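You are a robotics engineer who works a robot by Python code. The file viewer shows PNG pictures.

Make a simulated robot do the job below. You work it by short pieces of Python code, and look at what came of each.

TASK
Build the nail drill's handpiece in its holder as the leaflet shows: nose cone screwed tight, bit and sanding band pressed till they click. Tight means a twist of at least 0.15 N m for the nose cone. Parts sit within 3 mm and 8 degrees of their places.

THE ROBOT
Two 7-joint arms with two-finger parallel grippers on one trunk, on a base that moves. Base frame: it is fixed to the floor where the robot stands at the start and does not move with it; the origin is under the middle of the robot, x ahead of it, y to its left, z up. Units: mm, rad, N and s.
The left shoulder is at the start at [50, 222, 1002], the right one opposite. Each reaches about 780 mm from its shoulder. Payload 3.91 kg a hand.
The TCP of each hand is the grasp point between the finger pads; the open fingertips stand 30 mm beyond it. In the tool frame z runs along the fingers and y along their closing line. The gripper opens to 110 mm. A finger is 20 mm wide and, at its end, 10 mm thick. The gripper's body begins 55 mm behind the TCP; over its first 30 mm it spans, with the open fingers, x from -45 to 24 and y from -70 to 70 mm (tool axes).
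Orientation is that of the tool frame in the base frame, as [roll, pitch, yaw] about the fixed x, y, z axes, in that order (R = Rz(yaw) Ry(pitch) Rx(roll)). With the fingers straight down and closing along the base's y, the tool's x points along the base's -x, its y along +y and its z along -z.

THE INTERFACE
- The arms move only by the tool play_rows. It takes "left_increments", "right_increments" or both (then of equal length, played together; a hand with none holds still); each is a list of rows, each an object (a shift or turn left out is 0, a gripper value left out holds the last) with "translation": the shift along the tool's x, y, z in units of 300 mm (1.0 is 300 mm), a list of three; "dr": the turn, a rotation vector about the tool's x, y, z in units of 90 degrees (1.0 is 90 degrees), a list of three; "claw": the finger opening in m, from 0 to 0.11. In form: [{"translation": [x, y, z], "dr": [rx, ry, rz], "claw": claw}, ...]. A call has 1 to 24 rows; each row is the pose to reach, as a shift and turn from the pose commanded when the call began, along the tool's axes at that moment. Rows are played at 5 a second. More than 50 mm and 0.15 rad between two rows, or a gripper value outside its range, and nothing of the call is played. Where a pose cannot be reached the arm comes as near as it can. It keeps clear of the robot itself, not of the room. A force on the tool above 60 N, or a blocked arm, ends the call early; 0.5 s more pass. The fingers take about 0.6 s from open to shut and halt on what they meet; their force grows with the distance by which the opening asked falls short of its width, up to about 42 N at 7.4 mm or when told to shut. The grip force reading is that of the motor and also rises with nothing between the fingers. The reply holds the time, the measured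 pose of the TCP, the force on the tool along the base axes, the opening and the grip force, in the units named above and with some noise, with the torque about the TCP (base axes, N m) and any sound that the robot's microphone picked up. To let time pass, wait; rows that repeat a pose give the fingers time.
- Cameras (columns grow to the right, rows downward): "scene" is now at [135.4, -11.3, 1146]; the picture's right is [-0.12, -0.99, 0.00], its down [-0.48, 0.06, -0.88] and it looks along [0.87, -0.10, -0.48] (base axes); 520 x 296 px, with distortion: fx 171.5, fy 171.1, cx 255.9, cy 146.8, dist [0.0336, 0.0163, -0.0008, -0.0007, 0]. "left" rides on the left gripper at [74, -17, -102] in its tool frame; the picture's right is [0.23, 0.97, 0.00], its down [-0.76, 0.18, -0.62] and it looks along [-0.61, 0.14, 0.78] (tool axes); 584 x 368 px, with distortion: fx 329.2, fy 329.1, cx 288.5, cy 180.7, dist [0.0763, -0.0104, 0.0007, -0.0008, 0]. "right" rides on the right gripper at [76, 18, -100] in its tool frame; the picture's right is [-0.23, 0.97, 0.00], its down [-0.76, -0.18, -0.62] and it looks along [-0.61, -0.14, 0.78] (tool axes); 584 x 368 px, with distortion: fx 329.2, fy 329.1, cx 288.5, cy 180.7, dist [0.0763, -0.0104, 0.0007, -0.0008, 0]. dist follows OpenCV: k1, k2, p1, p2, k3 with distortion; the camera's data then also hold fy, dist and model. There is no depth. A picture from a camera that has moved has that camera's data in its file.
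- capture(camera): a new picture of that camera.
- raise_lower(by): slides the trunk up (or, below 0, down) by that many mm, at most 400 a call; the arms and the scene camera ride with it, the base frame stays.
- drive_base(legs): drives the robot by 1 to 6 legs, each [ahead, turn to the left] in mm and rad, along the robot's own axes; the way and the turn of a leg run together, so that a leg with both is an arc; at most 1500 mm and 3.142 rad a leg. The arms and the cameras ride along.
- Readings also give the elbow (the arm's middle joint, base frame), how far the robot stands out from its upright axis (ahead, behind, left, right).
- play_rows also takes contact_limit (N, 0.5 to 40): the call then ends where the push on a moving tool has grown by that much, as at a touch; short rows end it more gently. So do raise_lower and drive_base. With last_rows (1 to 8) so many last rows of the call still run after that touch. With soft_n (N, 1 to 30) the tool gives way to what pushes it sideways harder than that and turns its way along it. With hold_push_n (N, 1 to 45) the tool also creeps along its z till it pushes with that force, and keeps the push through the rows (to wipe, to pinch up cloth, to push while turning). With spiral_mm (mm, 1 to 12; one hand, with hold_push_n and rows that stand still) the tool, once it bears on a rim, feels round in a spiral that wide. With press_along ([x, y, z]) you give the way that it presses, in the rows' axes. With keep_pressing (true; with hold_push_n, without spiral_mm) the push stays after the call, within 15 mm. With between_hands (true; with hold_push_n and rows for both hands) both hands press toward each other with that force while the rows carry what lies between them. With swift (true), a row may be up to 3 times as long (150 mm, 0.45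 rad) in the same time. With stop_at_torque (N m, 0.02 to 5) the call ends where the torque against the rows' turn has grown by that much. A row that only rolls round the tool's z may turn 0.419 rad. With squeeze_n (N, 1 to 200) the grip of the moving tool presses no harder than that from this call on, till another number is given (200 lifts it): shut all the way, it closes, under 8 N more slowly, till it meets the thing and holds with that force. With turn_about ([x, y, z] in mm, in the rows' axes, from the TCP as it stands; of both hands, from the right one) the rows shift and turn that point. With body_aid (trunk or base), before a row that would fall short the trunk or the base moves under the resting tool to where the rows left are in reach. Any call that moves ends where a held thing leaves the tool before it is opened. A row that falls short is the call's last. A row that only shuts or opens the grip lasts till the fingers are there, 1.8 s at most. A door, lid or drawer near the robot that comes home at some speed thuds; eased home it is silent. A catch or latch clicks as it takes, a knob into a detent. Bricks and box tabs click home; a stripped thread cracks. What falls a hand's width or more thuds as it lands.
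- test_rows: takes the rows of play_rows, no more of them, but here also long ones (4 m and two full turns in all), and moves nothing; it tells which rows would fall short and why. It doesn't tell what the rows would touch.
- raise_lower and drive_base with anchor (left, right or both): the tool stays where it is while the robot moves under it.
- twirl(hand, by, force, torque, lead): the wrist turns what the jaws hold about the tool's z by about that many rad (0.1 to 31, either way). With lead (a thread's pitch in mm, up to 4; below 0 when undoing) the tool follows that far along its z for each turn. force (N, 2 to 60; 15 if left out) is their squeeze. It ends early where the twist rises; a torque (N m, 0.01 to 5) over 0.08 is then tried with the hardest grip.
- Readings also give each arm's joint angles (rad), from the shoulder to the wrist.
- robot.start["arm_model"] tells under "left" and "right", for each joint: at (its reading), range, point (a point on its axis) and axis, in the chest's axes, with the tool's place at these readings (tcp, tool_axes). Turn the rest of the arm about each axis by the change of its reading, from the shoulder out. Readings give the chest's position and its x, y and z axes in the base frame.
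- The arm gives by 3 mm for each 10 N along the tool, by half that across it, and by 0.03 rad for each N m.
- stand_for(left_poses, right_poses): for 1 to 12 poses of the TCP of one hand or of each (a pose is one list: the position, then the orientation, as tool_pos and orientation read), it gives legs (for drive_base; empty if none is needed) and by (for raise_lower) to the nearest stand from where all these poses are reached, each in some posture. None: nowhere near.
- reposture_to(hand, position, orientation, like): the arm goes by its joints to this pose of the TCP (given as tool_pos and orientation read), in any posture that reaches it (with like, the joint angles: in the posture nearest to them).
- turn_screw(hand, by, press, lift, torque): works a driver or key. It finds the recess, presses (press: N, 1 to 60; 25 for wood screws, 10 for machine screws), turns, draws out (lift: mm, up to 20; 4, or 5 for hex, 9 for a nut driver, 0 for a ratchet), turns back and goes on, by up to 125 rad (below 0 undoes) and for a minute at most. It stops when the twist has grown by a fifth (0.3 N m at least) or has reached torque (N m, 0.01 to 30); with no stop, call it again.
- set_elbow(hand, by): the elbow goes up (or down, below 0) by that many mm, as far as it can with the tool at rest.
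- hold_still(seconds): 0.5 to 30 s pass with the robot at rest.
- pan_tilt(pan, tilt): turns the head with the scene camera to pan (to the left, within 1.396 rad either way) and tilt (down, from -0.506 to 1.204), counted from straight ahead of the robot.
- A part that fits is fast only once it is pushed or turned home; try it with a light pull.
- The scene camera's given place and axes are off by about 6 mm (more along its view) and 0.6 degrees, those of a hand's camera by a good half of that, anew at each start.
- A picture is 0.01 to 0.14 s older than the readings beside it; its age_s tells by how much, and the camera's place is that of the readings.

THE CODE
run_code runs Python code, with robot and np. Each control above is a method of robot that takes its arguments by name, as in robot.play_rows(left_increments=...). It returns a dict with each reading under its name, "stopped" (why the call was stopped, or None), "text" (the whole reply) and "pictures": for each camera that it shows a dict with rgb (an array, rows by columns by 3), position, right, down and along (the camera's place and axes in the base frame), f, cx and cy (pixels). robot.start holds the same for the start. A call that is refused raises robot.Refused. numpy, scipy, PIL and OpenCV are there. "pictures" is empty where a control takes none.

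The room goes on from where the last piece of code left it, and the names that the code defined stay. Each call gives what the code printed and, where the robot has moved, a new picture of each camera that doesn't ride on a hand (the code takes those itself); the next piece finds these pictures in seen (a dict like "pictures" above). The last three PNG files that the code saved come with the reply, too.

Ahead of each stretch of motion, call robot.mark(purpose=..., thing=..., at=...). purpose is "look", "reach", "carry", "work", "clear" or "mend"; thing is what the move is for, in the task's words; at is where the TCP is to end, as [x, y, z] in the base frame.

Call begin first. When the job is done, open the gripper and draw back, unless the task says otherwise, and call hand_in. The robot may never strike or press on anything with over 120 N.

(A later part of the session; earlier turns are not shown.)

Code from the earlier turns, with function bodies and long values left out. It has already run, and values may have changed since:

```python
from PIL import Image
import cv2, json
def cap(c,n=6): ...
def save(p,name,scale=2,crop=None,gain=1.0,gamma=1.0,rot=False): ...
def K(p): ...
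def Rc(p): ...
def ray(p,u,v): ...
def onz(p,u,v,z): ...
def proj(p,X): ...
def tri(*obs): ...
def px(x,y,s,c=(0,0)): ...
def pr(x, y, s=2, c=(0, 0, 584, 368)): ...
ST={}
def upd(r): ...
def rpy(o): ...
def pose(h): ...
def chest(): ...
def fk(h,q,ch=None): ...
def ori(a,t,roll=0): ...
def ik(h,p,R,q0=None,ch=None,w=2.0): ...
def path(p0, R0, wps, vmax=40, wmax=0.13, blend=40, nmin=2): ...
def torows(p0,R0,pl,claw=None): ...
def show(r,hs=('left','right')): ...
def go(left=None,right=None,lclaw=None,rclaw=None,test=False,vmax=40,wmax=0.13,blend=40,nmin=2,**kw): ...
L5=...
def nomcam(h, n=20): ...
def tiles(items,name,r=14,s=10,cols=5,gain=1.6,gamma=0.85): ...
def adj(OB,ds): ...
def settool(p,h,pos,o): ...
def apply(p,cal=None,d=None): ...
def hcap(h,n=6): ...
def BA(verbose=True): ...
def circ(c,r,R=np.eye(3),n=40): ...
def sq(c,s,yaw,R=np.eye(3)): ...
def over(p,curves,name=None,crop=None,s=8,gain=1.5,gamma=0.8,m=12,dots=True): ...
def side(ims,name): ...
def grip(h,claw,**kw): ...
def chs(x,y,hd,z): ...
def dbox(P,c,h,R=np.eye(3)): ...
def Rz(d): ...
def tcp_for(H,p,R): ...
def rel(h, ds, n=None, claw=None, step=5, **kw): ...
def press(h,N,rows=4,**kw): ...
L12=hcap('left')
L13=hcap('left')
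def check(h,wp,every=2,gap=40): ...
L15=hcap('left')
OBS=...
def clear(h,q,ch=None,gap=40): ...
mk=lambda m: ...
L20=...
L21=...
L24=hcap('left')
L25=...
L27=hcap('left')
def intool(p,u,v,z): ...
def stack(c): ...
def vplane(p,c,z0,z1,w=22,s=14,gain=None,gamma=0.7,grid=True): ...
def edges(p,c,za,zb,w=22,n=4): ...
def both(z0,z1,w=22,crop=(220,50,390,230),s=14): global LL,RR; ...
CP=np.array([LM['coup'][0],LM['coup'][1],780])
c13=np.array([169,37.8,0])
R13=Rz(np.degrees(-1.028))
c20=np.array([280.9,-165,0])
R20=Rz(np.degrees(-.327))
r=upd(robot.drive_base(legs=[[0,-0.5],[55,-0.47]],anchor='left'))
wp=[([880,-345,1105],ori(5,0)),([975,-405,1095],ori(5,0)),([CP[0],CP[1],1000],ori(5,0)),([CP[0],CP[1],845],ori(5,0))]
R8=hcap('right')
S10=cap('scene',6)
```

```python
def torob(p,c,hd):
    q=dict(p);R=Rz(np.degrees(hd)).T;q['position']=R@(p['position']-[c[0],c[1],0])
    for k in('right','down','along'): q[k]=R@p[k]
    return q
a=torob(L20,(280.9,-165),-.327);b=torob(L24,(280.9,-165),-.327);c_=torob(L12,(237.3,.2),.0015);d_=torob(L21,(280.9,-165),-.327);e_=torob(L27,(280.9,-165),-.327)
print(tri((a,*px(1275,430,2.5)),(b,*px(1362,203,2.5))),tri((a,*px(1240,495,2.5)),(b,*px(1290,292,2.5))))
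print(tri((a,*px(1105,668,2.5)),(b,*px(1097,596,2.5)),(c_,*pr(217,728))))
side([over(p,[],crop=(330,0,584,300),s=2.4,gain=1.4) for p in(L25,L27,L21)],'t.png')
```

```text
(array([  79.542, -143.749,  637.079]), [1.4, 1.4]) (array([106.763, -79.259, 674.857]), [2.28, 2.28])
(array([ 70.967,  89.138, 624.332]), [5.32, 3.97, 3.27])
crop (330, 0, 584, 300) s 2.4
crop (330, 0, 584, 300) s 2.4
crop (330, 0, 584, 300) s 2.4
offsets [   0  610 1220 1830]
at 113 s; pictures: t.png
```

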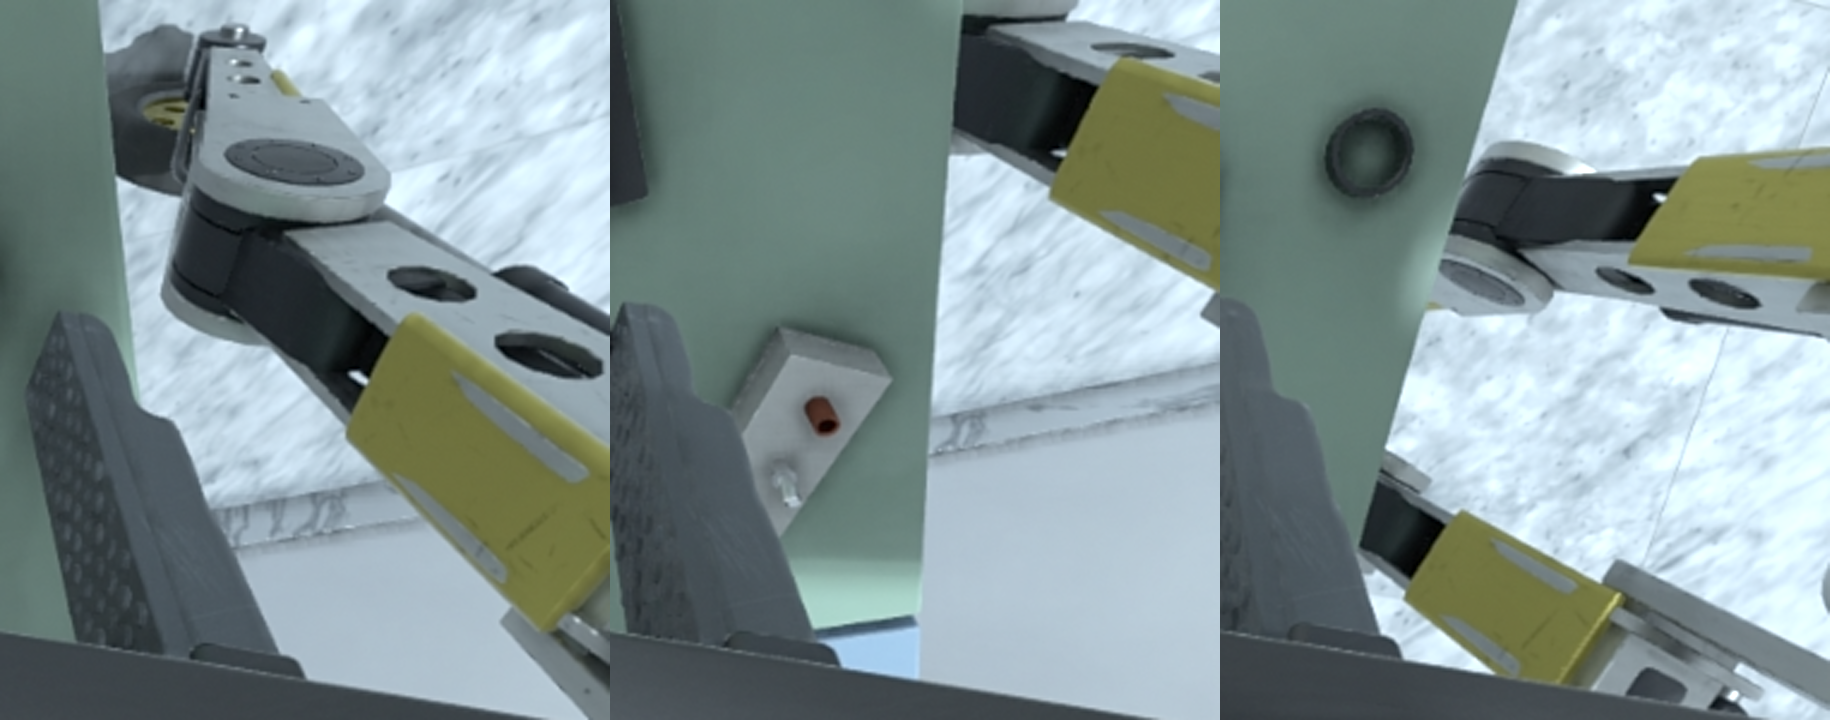

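```python
robot.mark(purpose='look',thing='floor round the base',at=ST['left_tool_pos'])
r=upd(robot.pan_tilt(pan=0.1,tilt=1.2));show(r)
S11=cap('scene',6);save(S11,'s.png',3,gain=1.5)
```

```text
t 114.2 stopped: None
left [805.9, -317.9, 1106.1] [-3.136, 0.008, -3.097] F [0.0, 0.0, 1.4] T [0.04, -0.02, 0.0] gap 43.8 0.0 q [1.604, 0.595, -1.424, 1.44, -1.571, 1.731, -1.639] el [751.0, -35.8, 1250.6]
right [532.5, -424.3, 924.1] [-1.576, -0.005, -0.662] F [-1.0, -0.4, -0.4] T [0.02, -0.03, 0.0] gap 9.2 0.0 q [0.026, 0.545, -0.442, 1.658, -1.011, 1.093, -0.138] el [139.0, -510.3, 978.1]
  >> stops so far: 3
at 114 s; pictures: scene, s.png
```

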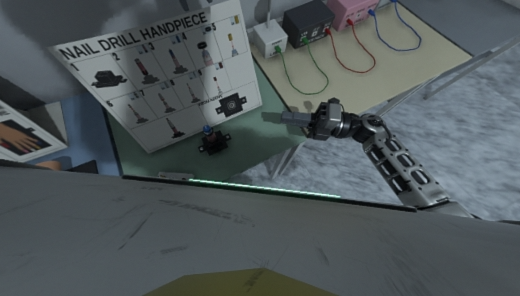

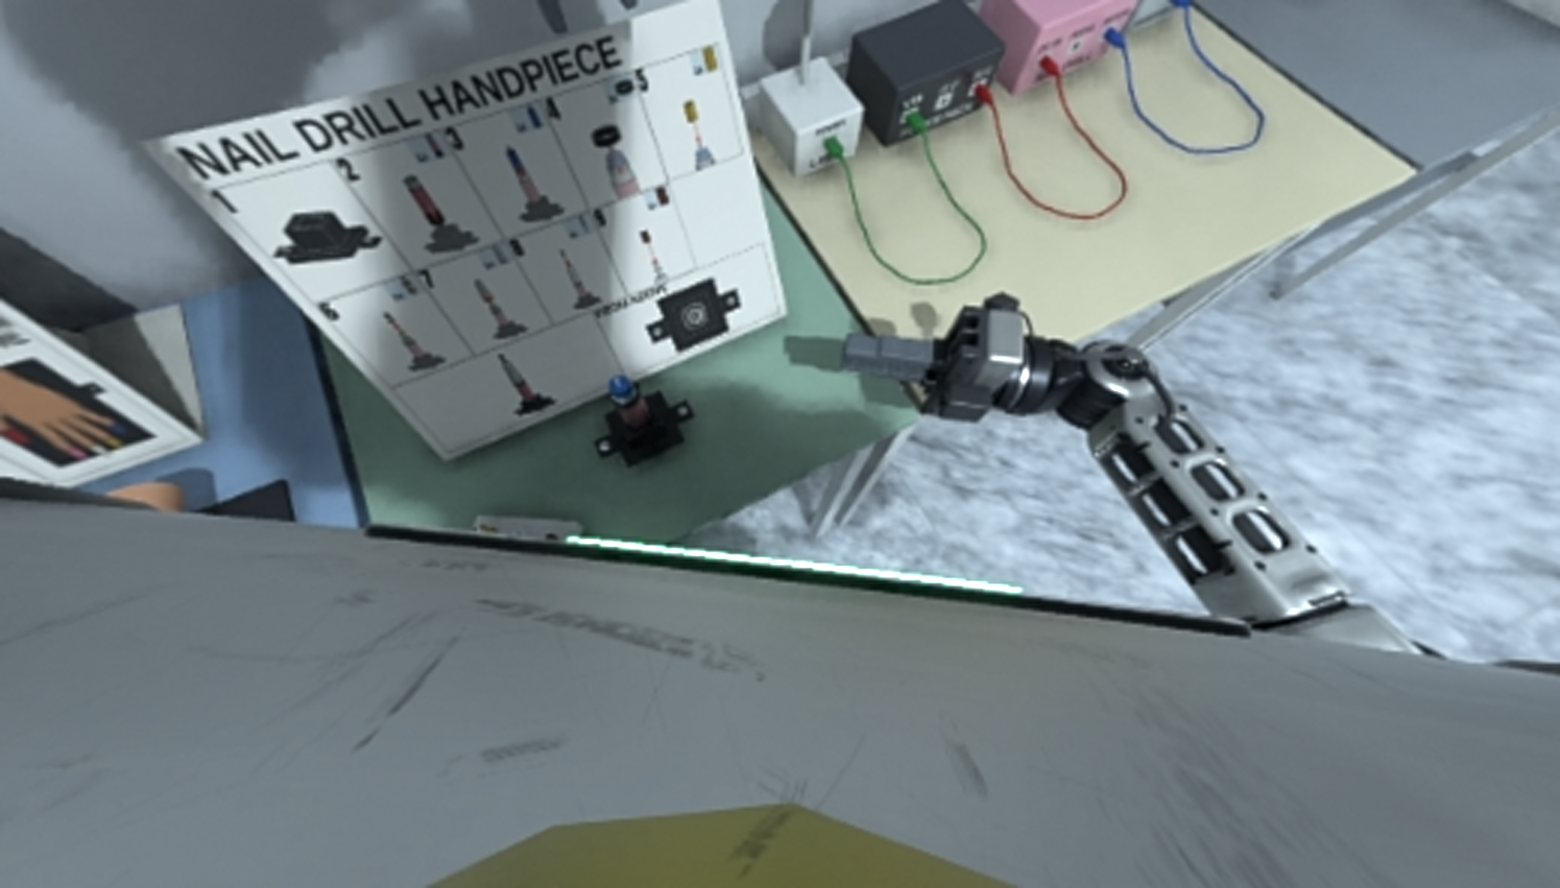

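```python
robot.mark(purpose='mend',thing='way to the coupling',at=[700,-490,1106])
r=upd(robot.drive_base(legs=[[-35,-0.42]]));print(r['text'])
```

```text
time: 116.3
left_tool_pos: [774.5, -375.4, 1105.7]
left_orientation: [-3.135, 0.008, 3.064]
left_ft_force: [0.1, -0.3, -0.1]
left_wrist_torque: [-0.01, 0.03, 0.01]
left_finger_gap: 43.8
left_grasp_force: 0.1
left_joint angles: [1.604, 0.592, -1.424, 1.438, -1.571, 1.731, -1.639]
left_elbow: [757.1, -89.2, 1249.5]
right_tool_pos: [491.5, -446.4, 925.3]
right_orientation: [-1.576, -0.003, -0.788]
right_ft_force: [-0.3, -0.6, 0.2]
right_wrist_torque: [0.01, 0.0, -0.01]
right_finger_gap: 9.2
right_grasp_force: 0.1
right_joint angles: [0.026, 0.545, -0.442, 1.66, -1.011, 1.093, -0.138]
right_elbow: [89.3, -488.2, 979.3]
the trunk leant on something, up to 31 N
trunk travel left (down, up): [-479.0, 4.0]
robot x, y, heading: [277.3, -162.8, -0.731]
stands out: [565.0, 293.0, 439.0, 441.0]
chest position: [278.4, -161.8, 1237.6]
chest axes: [[0.7441, -0.668, 0.0], [0.668, 0.7441, 0.0], [0.0001, 0.0, 1.0]]
head pan, tilt: [0.101, 1.201]
stops so far: 4
stopped in leg 1: the robot was blocked (no touch is felt); the commanded pose is now the measured one
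at 116 s; pictures: scene
```

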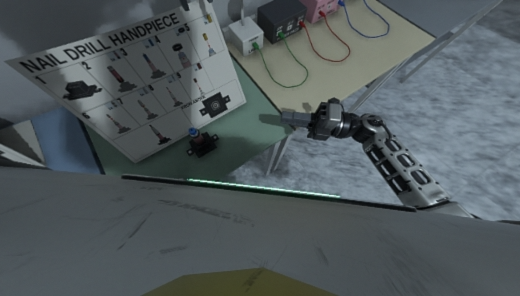

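```python
R9=hcap('right')
im=over(R9,[np.array([[503,-400,780],[503,70,780],[503,70,755]]),np.array([[525,30,755],[525,30,450]])],crop=(0,0,584,368),s=2.5,gain=1.8)
Image.fromarray(np.rot90(im,-1)).save('r.png')
im=over(L13,[np.array([[525,30,755],[525,30,0],[525,60,0]]),np.array([[503,-400,780],[503,70,780],[503,70,755]])],crop=(250,0,584,240),s=4,gain=1.4)
Image.fromarray(im[::-1,::-1]).save('l.png')
```

```text
crop (0, 0, 584, 368) s 2.5
crop (250, 0, 584, 240) s 4
at 116 s; pictures: r.png, l.png
```

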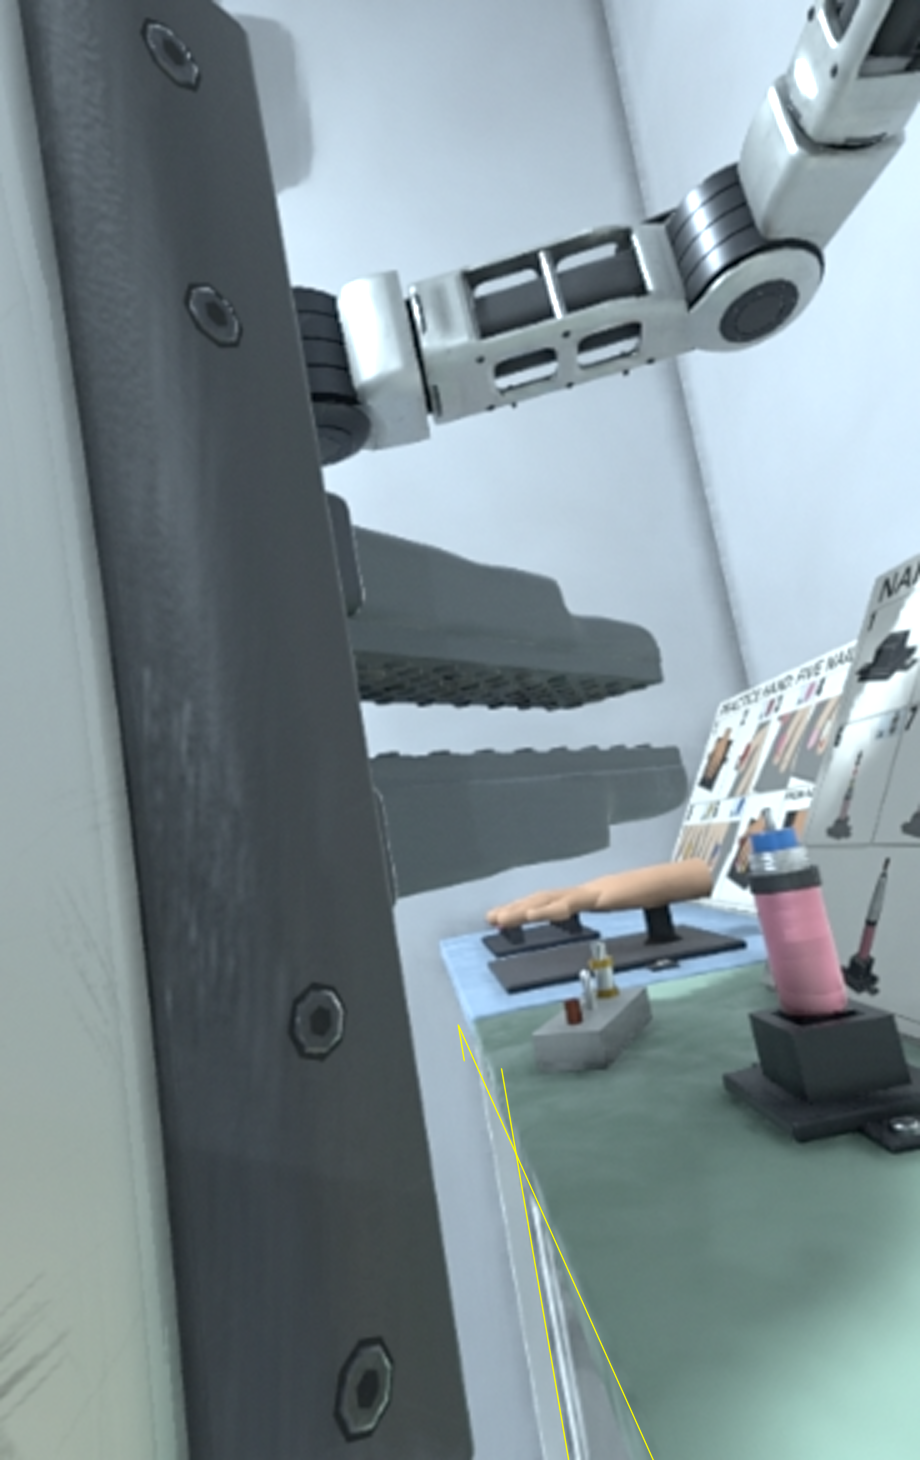

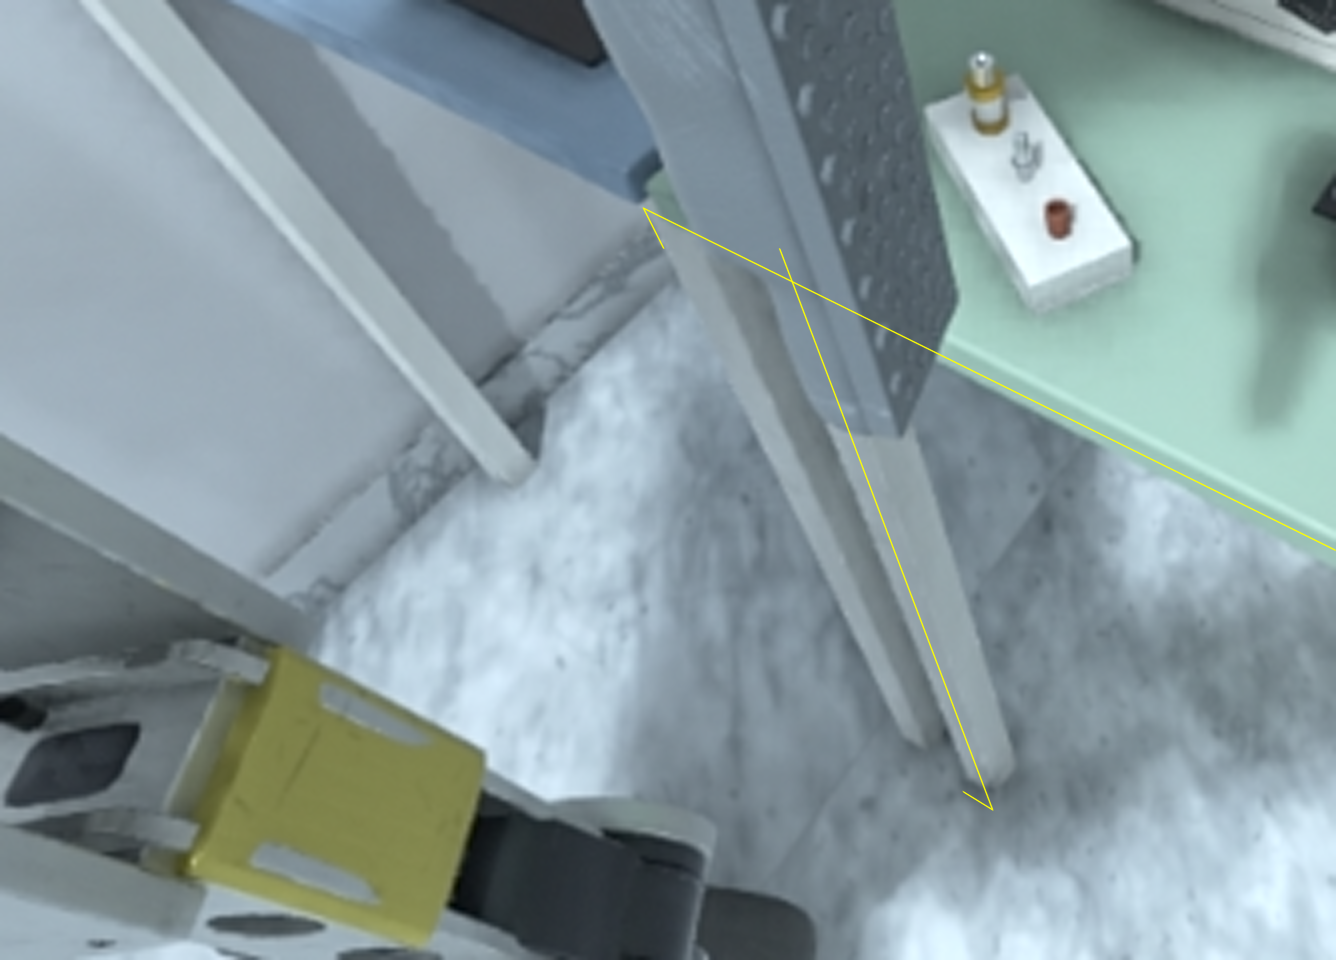

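```python
robot.mark(purpose='mend',thing='way to the coupling',at=[730,-335,1090])
r=upd(robot.raise_lower(by=-16));print([l for l in r['text'].split('\n') if not l.startswith(('left_','right_'))])
if not r['stopped'] and 'leant' not in r['text']:
    r=upd(robot.drive_base(legs=[[-55,0]],contact_limit=5));print(r['text'])
```

```text
['time: 117.2', 'trunk travel left (down, up): [-463.0, 20.0]', 'robot x, y, heading: [277.3, -162.8, -0.731]', 'stands out: [565.0, 293.0, 439.0, 440.0]', 'chest position: [279.3, -161.0, 1220.9]', 'chest axes: [[0.7441, -0.668, 0.0001], [0.668, 0.7441, 0.0], [-0.0001, 0.0001, 1.0]]', 'head pan, tilt: [0.101, 1.201]', 'stops so far: 4']
time: 118.9
left_tool_pos: [732.5, -339.3, 1089.8]
left_orientation: [-3.135, 0.008, 3.063]
left_ft_force: [0.1, -0.6, -0.1]
left_wrist_torque: [0.02, 0.01, 0.0]
left_finger_gap: 43.8
left_grasp_force: 0.1
left_joint angles: [1.602, 0.592, -1.422, 1.438, -1.573, 1.731, -1.639]
left_elbow: [713.4, -52.9, 1233.7]
right_tool_pos: [447.4, -409.8, 909.0]
right_orientation: [-1.576, -0.003, -0.789]
right_ft_force: [0.5, 0.3, -0.4]
right_wrist_torque: [0.01, 0.0, 0.02]
right_finger_gap: 9.2
right_grasp_force: 0.1
right_joint angles: [0.024, 0.543, -0.44, 1.658, -1.012, 1.094, -0.138]
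right_elbow: [46.3, -451.3, 964.9]
trunk travel left (down, up): [-463.0, 19.0]
robot x, y, heading: [238.1, -129.8, -0.727]
stands out: [565.0, 293.0, 439.0, 440.0]
chest position: [236.1, -123.9, 1219.3]
chest axes: [[0.7432, -0.6691, 0.0001], [0.6691, 0.7432, 0.0001], [-0.0001, 0.0, 1.0]]
head pan, tilt: [0.101, 1.201]
stops so far: 4
at 119 s; pictures: scene
```

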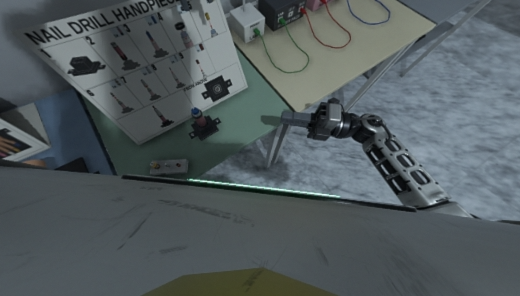

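```python
def bshow(r): print(r['stopped'],r['left_tool_pos'],r['right_tool_pos'],[l for l in r['text'].split('\n') if not l.startswith(('left_','right_'))])
robot.mark(purpose='reach',thing='coupling',at=(CP+[0,0,40]).tolist())
r=upd(robot.drive_base(legs=[[128,-0.28]],anchor='left'));bshow(r)
if not r['stopped']:
    r=upd(robot.drive_base(legs=[[0,-0.38]],anchor='left'));bshow(r)
```

```text
None [732.7, -342.5, 1089.5] [445.2, -556.5, 908.2] ['time: 122.5', 'trunk travel left (down, up): [-463.0, 19.0]', 'robot x, y, heading: [322.2, -223.7, -1.013]', 'stands out: [443.0, 293.0, 571.0, 440.0]', 'chest position: [320.2, -222.7, 1220.4]', 'chest axes: [[0.527, -0.8499, -0.0001], [0.8499, 0.527, -0.0001], [0.0001, -0.0001, 1.0]]', 'head pan, tilt: [0.101, 1.201]', 'stops so far: 4']
None [733.6, -347.2, 1089.8] [306.2, -579.1, 908.2] ['time: 126.6', 'trunk travel left (down, up): [-464.0, 19.0]', 'robot x, y, heading: [317.4, -222.2, -1.406]', 'stands out: [443.0, 293.0, 557.0, 441.0]', 'chest position: [320.3, -223.3, 1221.7]', 'chest axes: [[0.1627, -0.9867, 0.0002], [0.9867, 0.1627, 0.0], [-0.0001, 0.0001, 1.0]]', 'head pan, tilt: [0.101, 1.201]', 'stops so far: 4']
at 127 s; pictures: scene
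```

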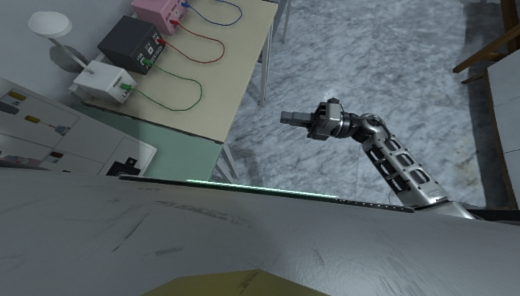

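```python
Rv=ori(5,0)
wp=[([860,-375,1110],Rv),([975,-405,1095],Rv),([CP[0],CP[1],1000],Rv),([CP[0],CP[1],850],Rv)]
mn=check('left',wp+[([CP[0],CP[1],818],Rv)]);t=go(left=wp+[([CP[0],CP[1],818],Rv)],test=True)
if min(mn.values())>15 and 'every row' in t['text']:
    go(left=wp,lclaw=30,vmax=32,blend=25)
    print(clear('left',ST['left_joint angles']))
    L34=hcap('left');over(L34,[circ(CP,6.3),circ(CP+[0,0,18.8],6.3)],'l.png',crop=(0,0,584,300),s=2.5)
    side([over(p,[circ(CP,6.3),circ(CP+[0,0,18.8],6.3)],s=10) for p in(L5,L15,L34)],'t.png')
```

```text
[ 757. -352. 1094.] [ 1.59  2.06 -1.31  2.42 -1.38  1.76 -1.42] 0.0 [ 796.  -71. 1224.] {'leaf': 76, 'lamp': 196, 'box': 292, 'wall': 219}
[ 803. -362. 1101.] [ 1.58  2.02 -1.3   2.24 -1.41  1.78 -1.5 ] 0.0 [ 802.  -80. 1226.] {'leaf': 42, 'lamp': 171, 'box': 277, 'wall': 212}
[ 849. -373. 1107.] [ 1.56  1.97 -1.3   2.05 -1.45  1.8  -1.58] 0.0 [ 810.  -95. 1228.] {'leaf': 32, 'lamp': 158, 'box': 269, 'wall': 165}
[ 896. -384. 1105.] [ 1.54  1.9  -1.31  1.85 -1.5   1.8  -1.69] 0.0 [ 819. -114. 1229.] {'leaf': 46, 'lamp': 145, 'box': 260, 'wall': 118}
[ 941. -396. 1099.] [ 1.53  1.81 -1.32  1.63 -1.55  1.78 -1.82] 0.0 [ 829. -137. 1229.] {'leaf': 81, 'lamp': 132, 'box': 249, 'wall': 72}
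[ 971. -405. 1077.] [ 1.5   1.76 -1.36  1.49 -1.57  1.7  -1.91] 0.0 [ 834. -154. 1228.] {'leaf': 106, 'lamp': 116, 'box': 226, 'wall': 42}
[ 981. -409. 1034.] [ 1.45  1.74 -1.47  1.44 -1.55  1.56 -1.94] 0.0 [ 836. -159. 1228.] {'leaf': 84, 'lamp': 103, 'box': 187, 'wall': 33}
[ 983. -411.  986.] [ 1.39  1.71 -1.57  1.41 -1.52  1.39 -1.95] 0.0 [ 838. -167. 1226.] {'leaf': 43, 'lamp': 75, 'box': 148, 'wall': 30}
[ 984. -411.  938.] [ 1.32  1.67 -1.67  1.37 -1.47  1.23 -1.96] 0.0 [ 840. -179. 1222.] {'leaf': 29, 'lamp': 70, 'box': 118, 'wall': 30}
[ 984. -411.  890.] [ 1.24  1.6  -1.76  1.3  -1.41  1.07 -1.99] 0.0 [ 843. -198. 1214.] {'leaf': 28, 'lamp': 70, 'box': 103, 'wall': 30}
[ 984. -411.  842.] [ 1.14  1.5  -1.83  1.2  -1.31  0.93 -2.03] 0.0 [ 845. -222. 1200.] {'leaf': 46, 'lamp': 85, 'box': 82, 'wall': 30}
[ 984. -411.  818.] [ 1.09  1.44 -1.85  1.13 -1.25  0.86 -2.07] 0.0 [ 844. -236. 1190.] {'leaf': 35, 'lamp': 91, 'box': 71, 'wall': 30}
16 every row is in reach
t 130.6 stopped: None
left [983.0, -408.9, 851.8] [3.141, 0.002, -3.058] F [0.2, 0.2, -0.6] T [0.03, 0.01, 0.01] gap 28.9 0.0 q [1.061, 1.527, -1.71, 1.227, -1.346, 0.962, -2.019] el [845.7, -212.1, 1199.7]
  >> left joints allow a turn about the tool's z of: [0.873, -4.887]
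  >> stops so far: 4
{'leaf': 46, 'lamp': 81, 'box': 89, 'wall': 31}
crop (0, 0, 584, 300) s 2.5
crop (392, 52, 429, 90) s 10
crop (240, 21, 278, 65) s 10
crop (266, 73, 315, 135) s 10
offsets [   0  370  750 1240]
at 131 s; pictures: scene, l.png, t.png
```

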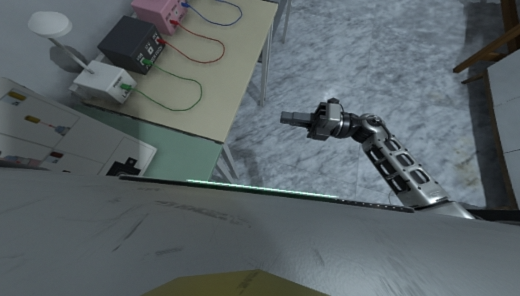

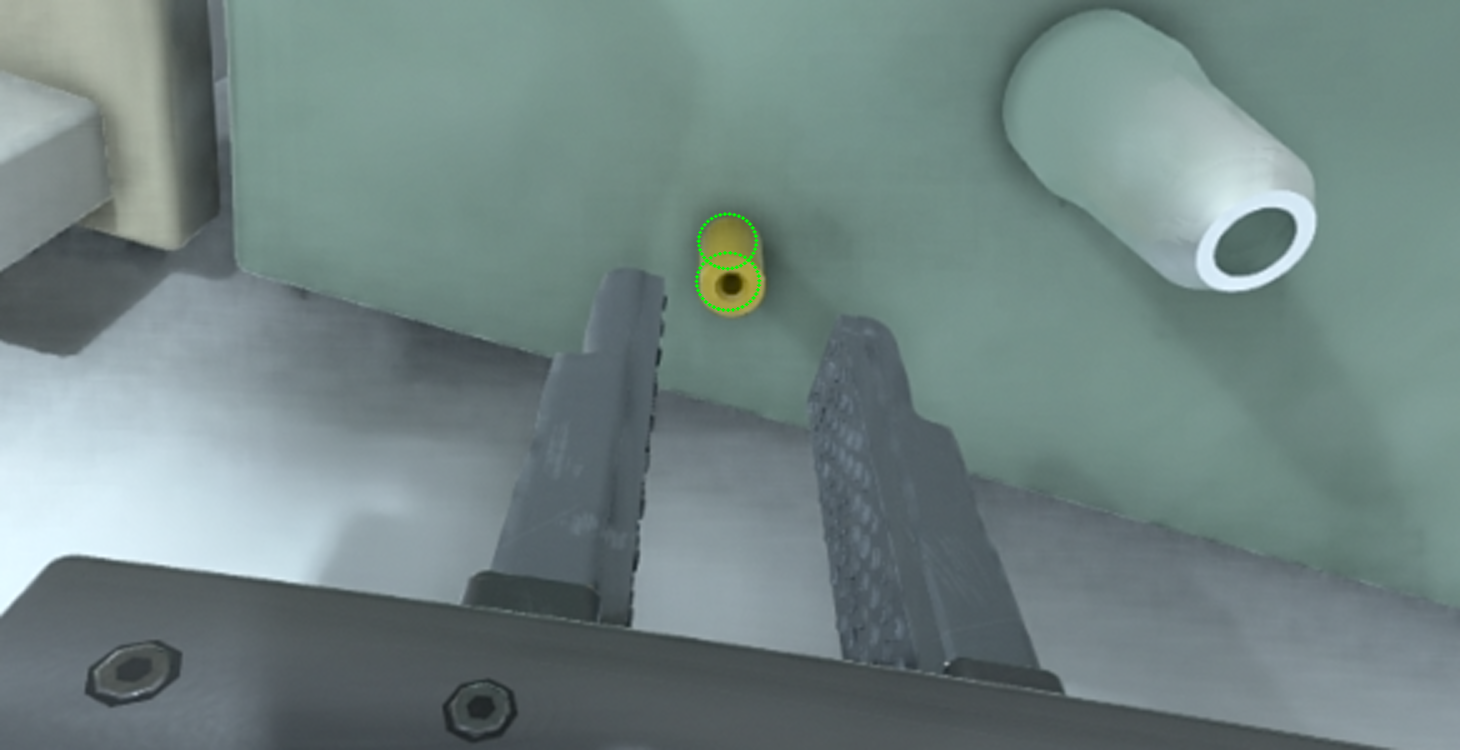

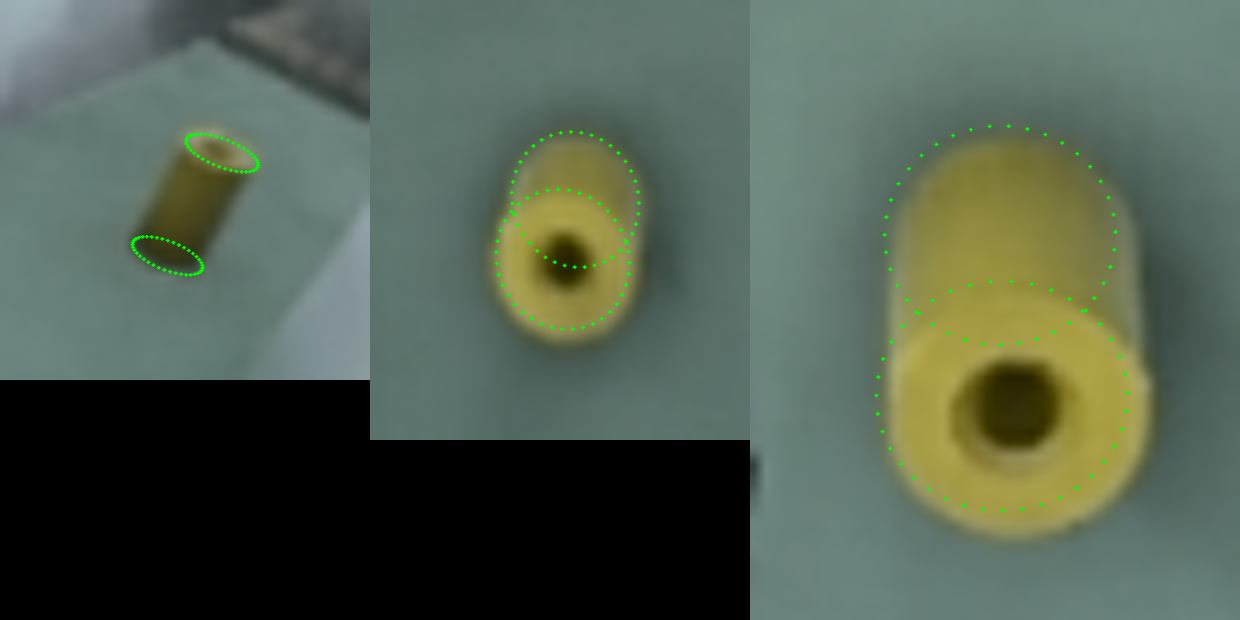

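```python
c=onz(L34,*px(267,413,10,(266,73)),799.5);pt,Rt=L34['T'];print(c,pt)
OBS+=[('L34','coup',px(267,413,10,(266,73))),('L34','cone',px(1256,242,2.5)),('L20','cone',px(428,203,2.5))]
d=np.array([c[0],c[1],819])-pt
r=rel('left',[d*[.6,.6,.2],d*[1,1,.55],d*[1,1,.85],d],n=1)
L35=hcap('left')
im=L35['rgb'];msk=(im[...,0]>1.35*im[...,2])&(im[...,1]>1.25*im[...,2]);ys,xs=np.nonzero(msk);print(len(xs),xs.mean(),ys.mean(),proj(L35,[c[0],c[1],791]))
if len(xs)>200 and np.hypot(*(np.array([xs.mean(),ys.mean()])-proj(L35,[c[0],c[1],791])[0]))<9:
    grip('left',0,squeeze_n=20)
L36=hcap('left')
side([over(p,[circ([c[0],c[1],780],6.5),circ(c,6.5)],crop=(240,80,360,190),s=6) for p in(L35,L36)],'t.png')
```

```text
[ 984.032 -410.342  799.5  ] [ 983.102 -409.258  852.046]
t 131.8 stopped: None
left [984.3, -411.7, 817.1] [3.138, 0.0, -3.057] F [-0.2, 0.3, 0.5] T [0.0, 0.0, -0.01] gap 28.9 0.2 q [0.99, 1.44, -1.738, 1.126, -1.272, 0.878, -2.065] el [843.8, -234.5, 1187.9]
  >> left joints allow a turn about the tool's z of: [0.873, -5.061]
  >> stops so far: 4
1187 300.61836562763267 143.0749789385004 [[299.079 142.467]]
t 133.1 stopped: None
left [984.2, -411.8, 817.0] [3.14, 0.0, -3.057] F [0.5, 0.9, -0.6] T [-0.01, 0.0, 0.03] gap 11.9 16.7 q [0.99, 1.44, -1.738, 1.126, -1.272, 0.878, -2.065] el [843.8, -234.5, 1187.9]
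  >> left_mean force: [0.2, 0.02, 0.21]
  >> right_mean force: [0.0, -0.12, -0.13]
  >> left joints allow a turn about the tool's z of: [0.873, -5.061]
  >> stops so far: 4
crop (240, 80, 360, 190) s 6
crop (240, 80, 360, 190) s 6
offsets [   0  720 1440]
at 133 s; pictures: scene, t.png
```

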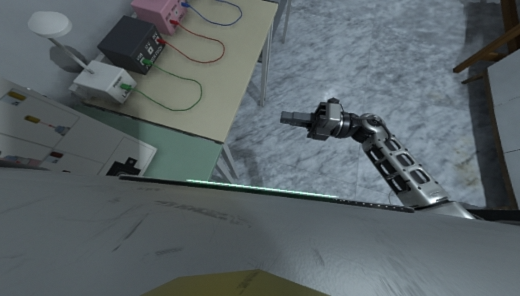

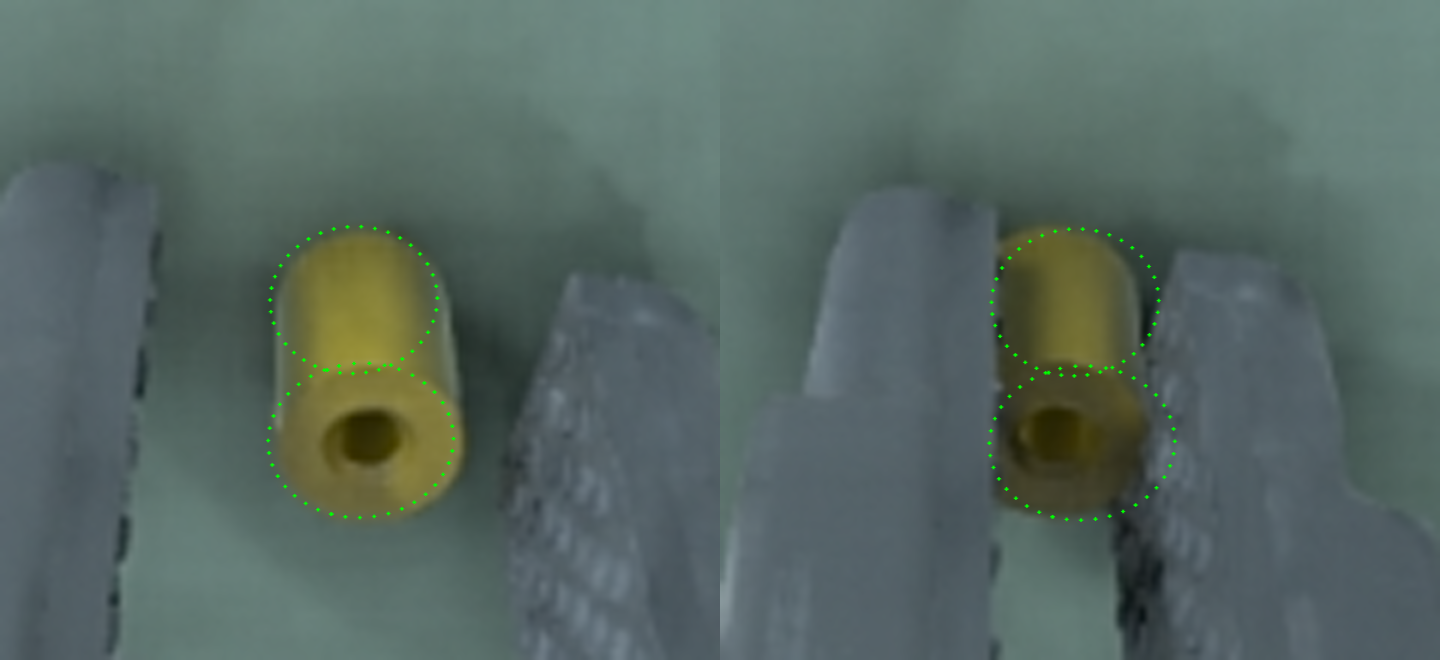

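```python
pt,Rt=L36['T'];c2=onz(L36,*px(1056-720,439,6,(240,80)),799.5)
COUP=(Rt.T@(np.array([c2[0],c2[1],780])-pt),Rt.T@Rz(5));print(COUP)
robot.mark(purpose='carry',thing='coupling',at=[635,-213,928])
p0,R0_=pose('left')
wp=[([p0[0],p0[1],1000],Rv),([972,-403,1112],Rv),([860,-360,1120],Rv),([780,-330,1105],Rv)]
r=go(left=wp,vmax=35,blend=25)
if not r['stopped']:
    r=upd(robot.drive_base(legs=[[0,0.98]],anchor='left'));bshow(r)
    L37=hcap('left');save(L37,'l.png',2.5,gain=1.3,rot=True)
```

```text
(array([-0.519, -0.158, 37.071]), array([[-1.   ,  0.002,  0.001],
       [ 0.002,  1.   ,  0.002],
       [-0.001,  0.002, -1.   ]]))
t 136.9 stopped: None
left [776.2, -329.3, 1103.3] [3.141, 0.004, -3.049] F [0.6, -0.1, 0.3] T [0.01, -0.04, -0.01] gap 11.9 17.3 q [1.417, 2.185, -1.176, 2.372, -1.318, 1.691, -1.422] el [772.2, -44.8, 1252.1]
  >> left joints allow a turn about the tool's z of: [1.571, -4.712]
  >> stops so far: 4
None [780.0, -325.8, 1104.1] [610.1, -430.8, 910.2] ['time: 145.7', 'trunk travel left (down, up): [-462.0, 20.0]', 'robot x, y, heading: [320.5, -222.4, -0.419]', 'stands out: [509.0, 293.0, 402.0, 442.0]', 'chest position: [321.0, -223.3, 1220.1]', 'chest axes: [[0.9135, -0.4068, 0.0], [0.4068, 0.9135, 0.0], [0.0, 0.0, 1.0]]', 'head pan, tilt: [0.101, 1.201]', 'stops so far: 4']
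at 146 s; pictures: scene, l.png
```

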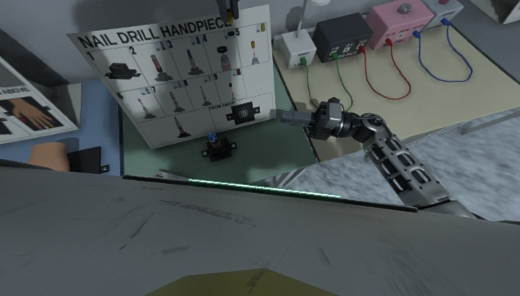

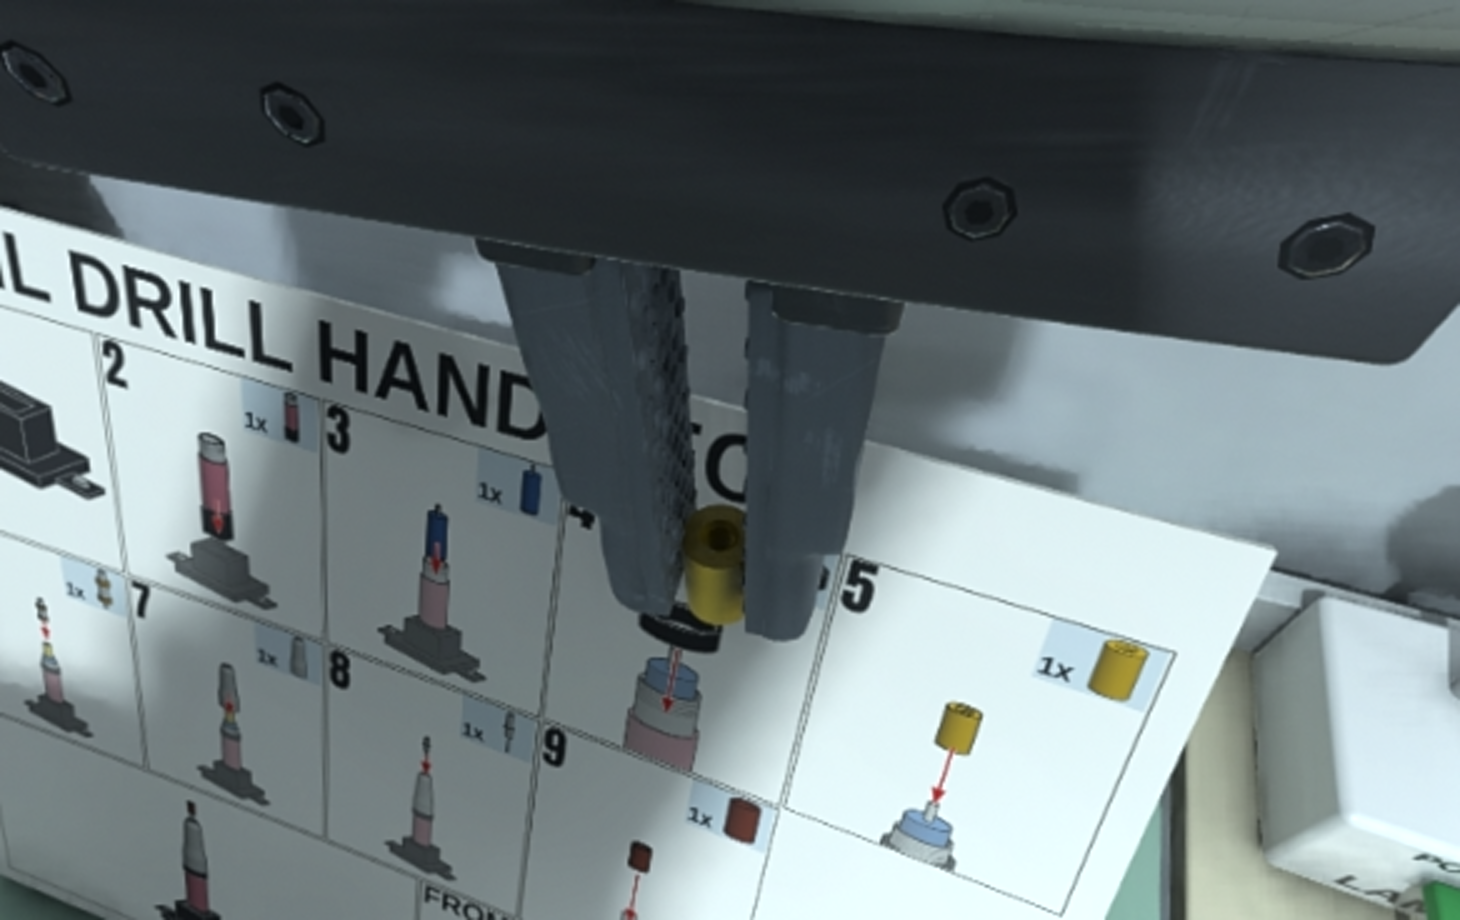

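```python
AX=np.array([635.0,-213.1,883.2])
pi_,Ri=tcp_for(COUP,[AX[0],AX[1],901.3],Rz(0))
Rw=ori(73,90,90);Rw=Rw if Rw[0,0]>0 else ori(73,90,-90);pw=np.array([603,-334,925.])
wl=[([670,-240,1030],Ri),(pi_+[0,0,40],Ri),(pi_+[0,0,17],Ri)];wr=[(pw,Rw)]
t=go(left=wl,right=wr,test=True)
if 'every row' in t['text']:
    go(left=wl,right=wr,vmax=30,blend=15)
    both(880,935,w=16,crop=(240,40,360,190),s=16)
    pt,Rt=LL['T'];b=pt+Rt@COUP[0];print(b)
    over(LL,[circ(b,6.5),circ(b+[0,0,19.5],6.5),circ([b[0],b[1],901.3],2),circ([b[0],b[1],891.3],9.5)],'l.png',s=10,m=8)
    for z in((893,899),(b[2]+1,b[2]+5)): print(z,edges(RR,AX,*z,w=12,n=2))
```

```text
9 every row is in reach
t 148.4 stopped: None
left [632.5, -213.1, 954.2] [-3.141, 0.0, 3.14] F [0.7, 0.3, -0.5] T [0.03, 0.03, 0.02] gap 11.9 17.5 q [1.227, 0.815, -1.546, 2.37, -1.897, 1.581, -1.175] el [725.3, 61.7, 1147.4]
right [603.8, -332.6, 924.1] [-1.569, 0.0, -0.297] F [0.1, -0.4, -0.6] T [0.0, -0.01, 0.0] gap 9.2 0.0 q [0.098, 0.452, -0.646, 1.744, -1.134, 1.037, -0.031] el [265.7, -572.1, 950.5]
  >> left joints allow a turn about the tool's z of: [1.92, -4.363]
  >> right joints allow a turn about the tool's z of: [4.538, -2.967]
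  >> stops so far: 4
right axis [1.    0.015] cam [ 638.631 -449.877  908.059]
crop (240, 40, 360, 190) s 5
offsets [   0  600 1112]
[ 633.341 -213.602  916.696]
crop (268, 79, 320, 173) s 10
(893, 899) [(-1.25, 5.7), (0.55, 4.3)]
(np.float64(917.6962920391198), np.float64(921.6962920391198)) [(-6.75, 10.1), (5.95, 8.7)]
at 148 s; pictures: scene, t.png, l.png
```

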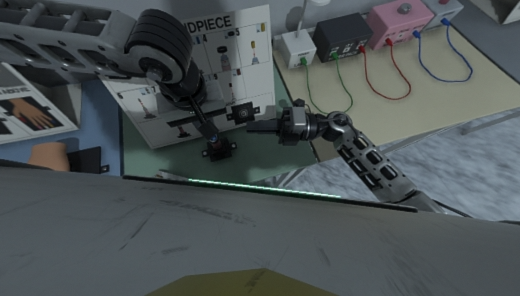

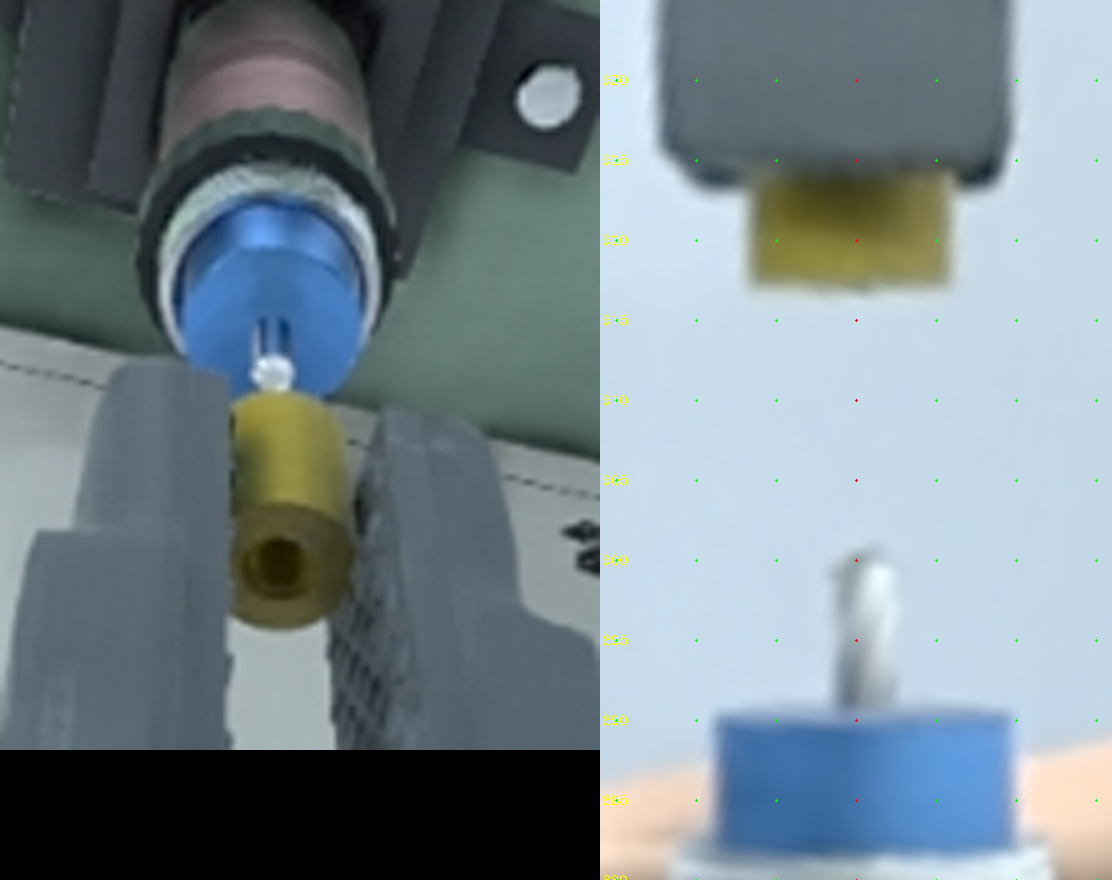

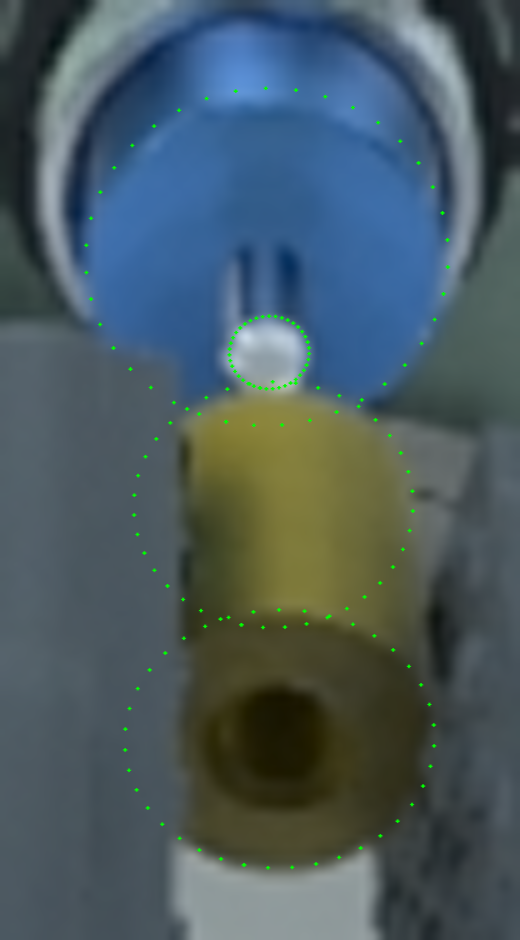

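```python
def lookc():
    both(880,935,w=16,crop=(240,40,360,190),s=16)
    pt,Rt=LL['T'];b=pt+Rt@COUP[0];print(b)
    a=over(LL,[circ(b,6.5),circ(b+[0,0,19.5],6.5),circ([b[0],b[1],901.3],2),circ([b[0],b[1],891.3],9.5)],s=10,m=8)
    side([a,vplane(RR,AX,880,935,16,16)],'t.png')
    for z in((885,889),(b[2]+1,b[2]+5)): print(z,edges(RR,AX,*z,w=12,n=2))
rel('left',[[1.2,0,0]]);lookc()
```

```text
t 149.0 stopped: None
left [634.2, -212.9, 955.3] [-3.141, 0.0, 3.14] F [0.0, 0.4, -0.6] T [0.02, 0.0, -0.02] gap 11.9 18.1 q [1.23, 0.815, -1.543, 2.363, -1.892, 1.581, -1.18] el [725.4, 60.9, 1148.8]
  >> left joints allow a turn about the tool's z of: [1.92, -4.363]
  >> stops so far: 4
right axis [1.    0.014] cam [ 638.403 -450.3    907.865]
crop (240, 40, 360, 190) s 5
offsets [   0  600 1112]
[ 635.286 -213.034  918.063]
crop (268, 78, 320, 173) s 10
right axis [1.    0.014] cam [ 638.403 -450.3    907.865]
offsets [   0  520 1032]
(885, 889) [(-8.75, 9.6), (9.95, 7.4)]
(np.float64(919.0633837521636), np.float64(923.0633837521636)) [(-5.05, 11.1), (7.55, 8.4)]
at 149 s; pictures: scene, t.png
```

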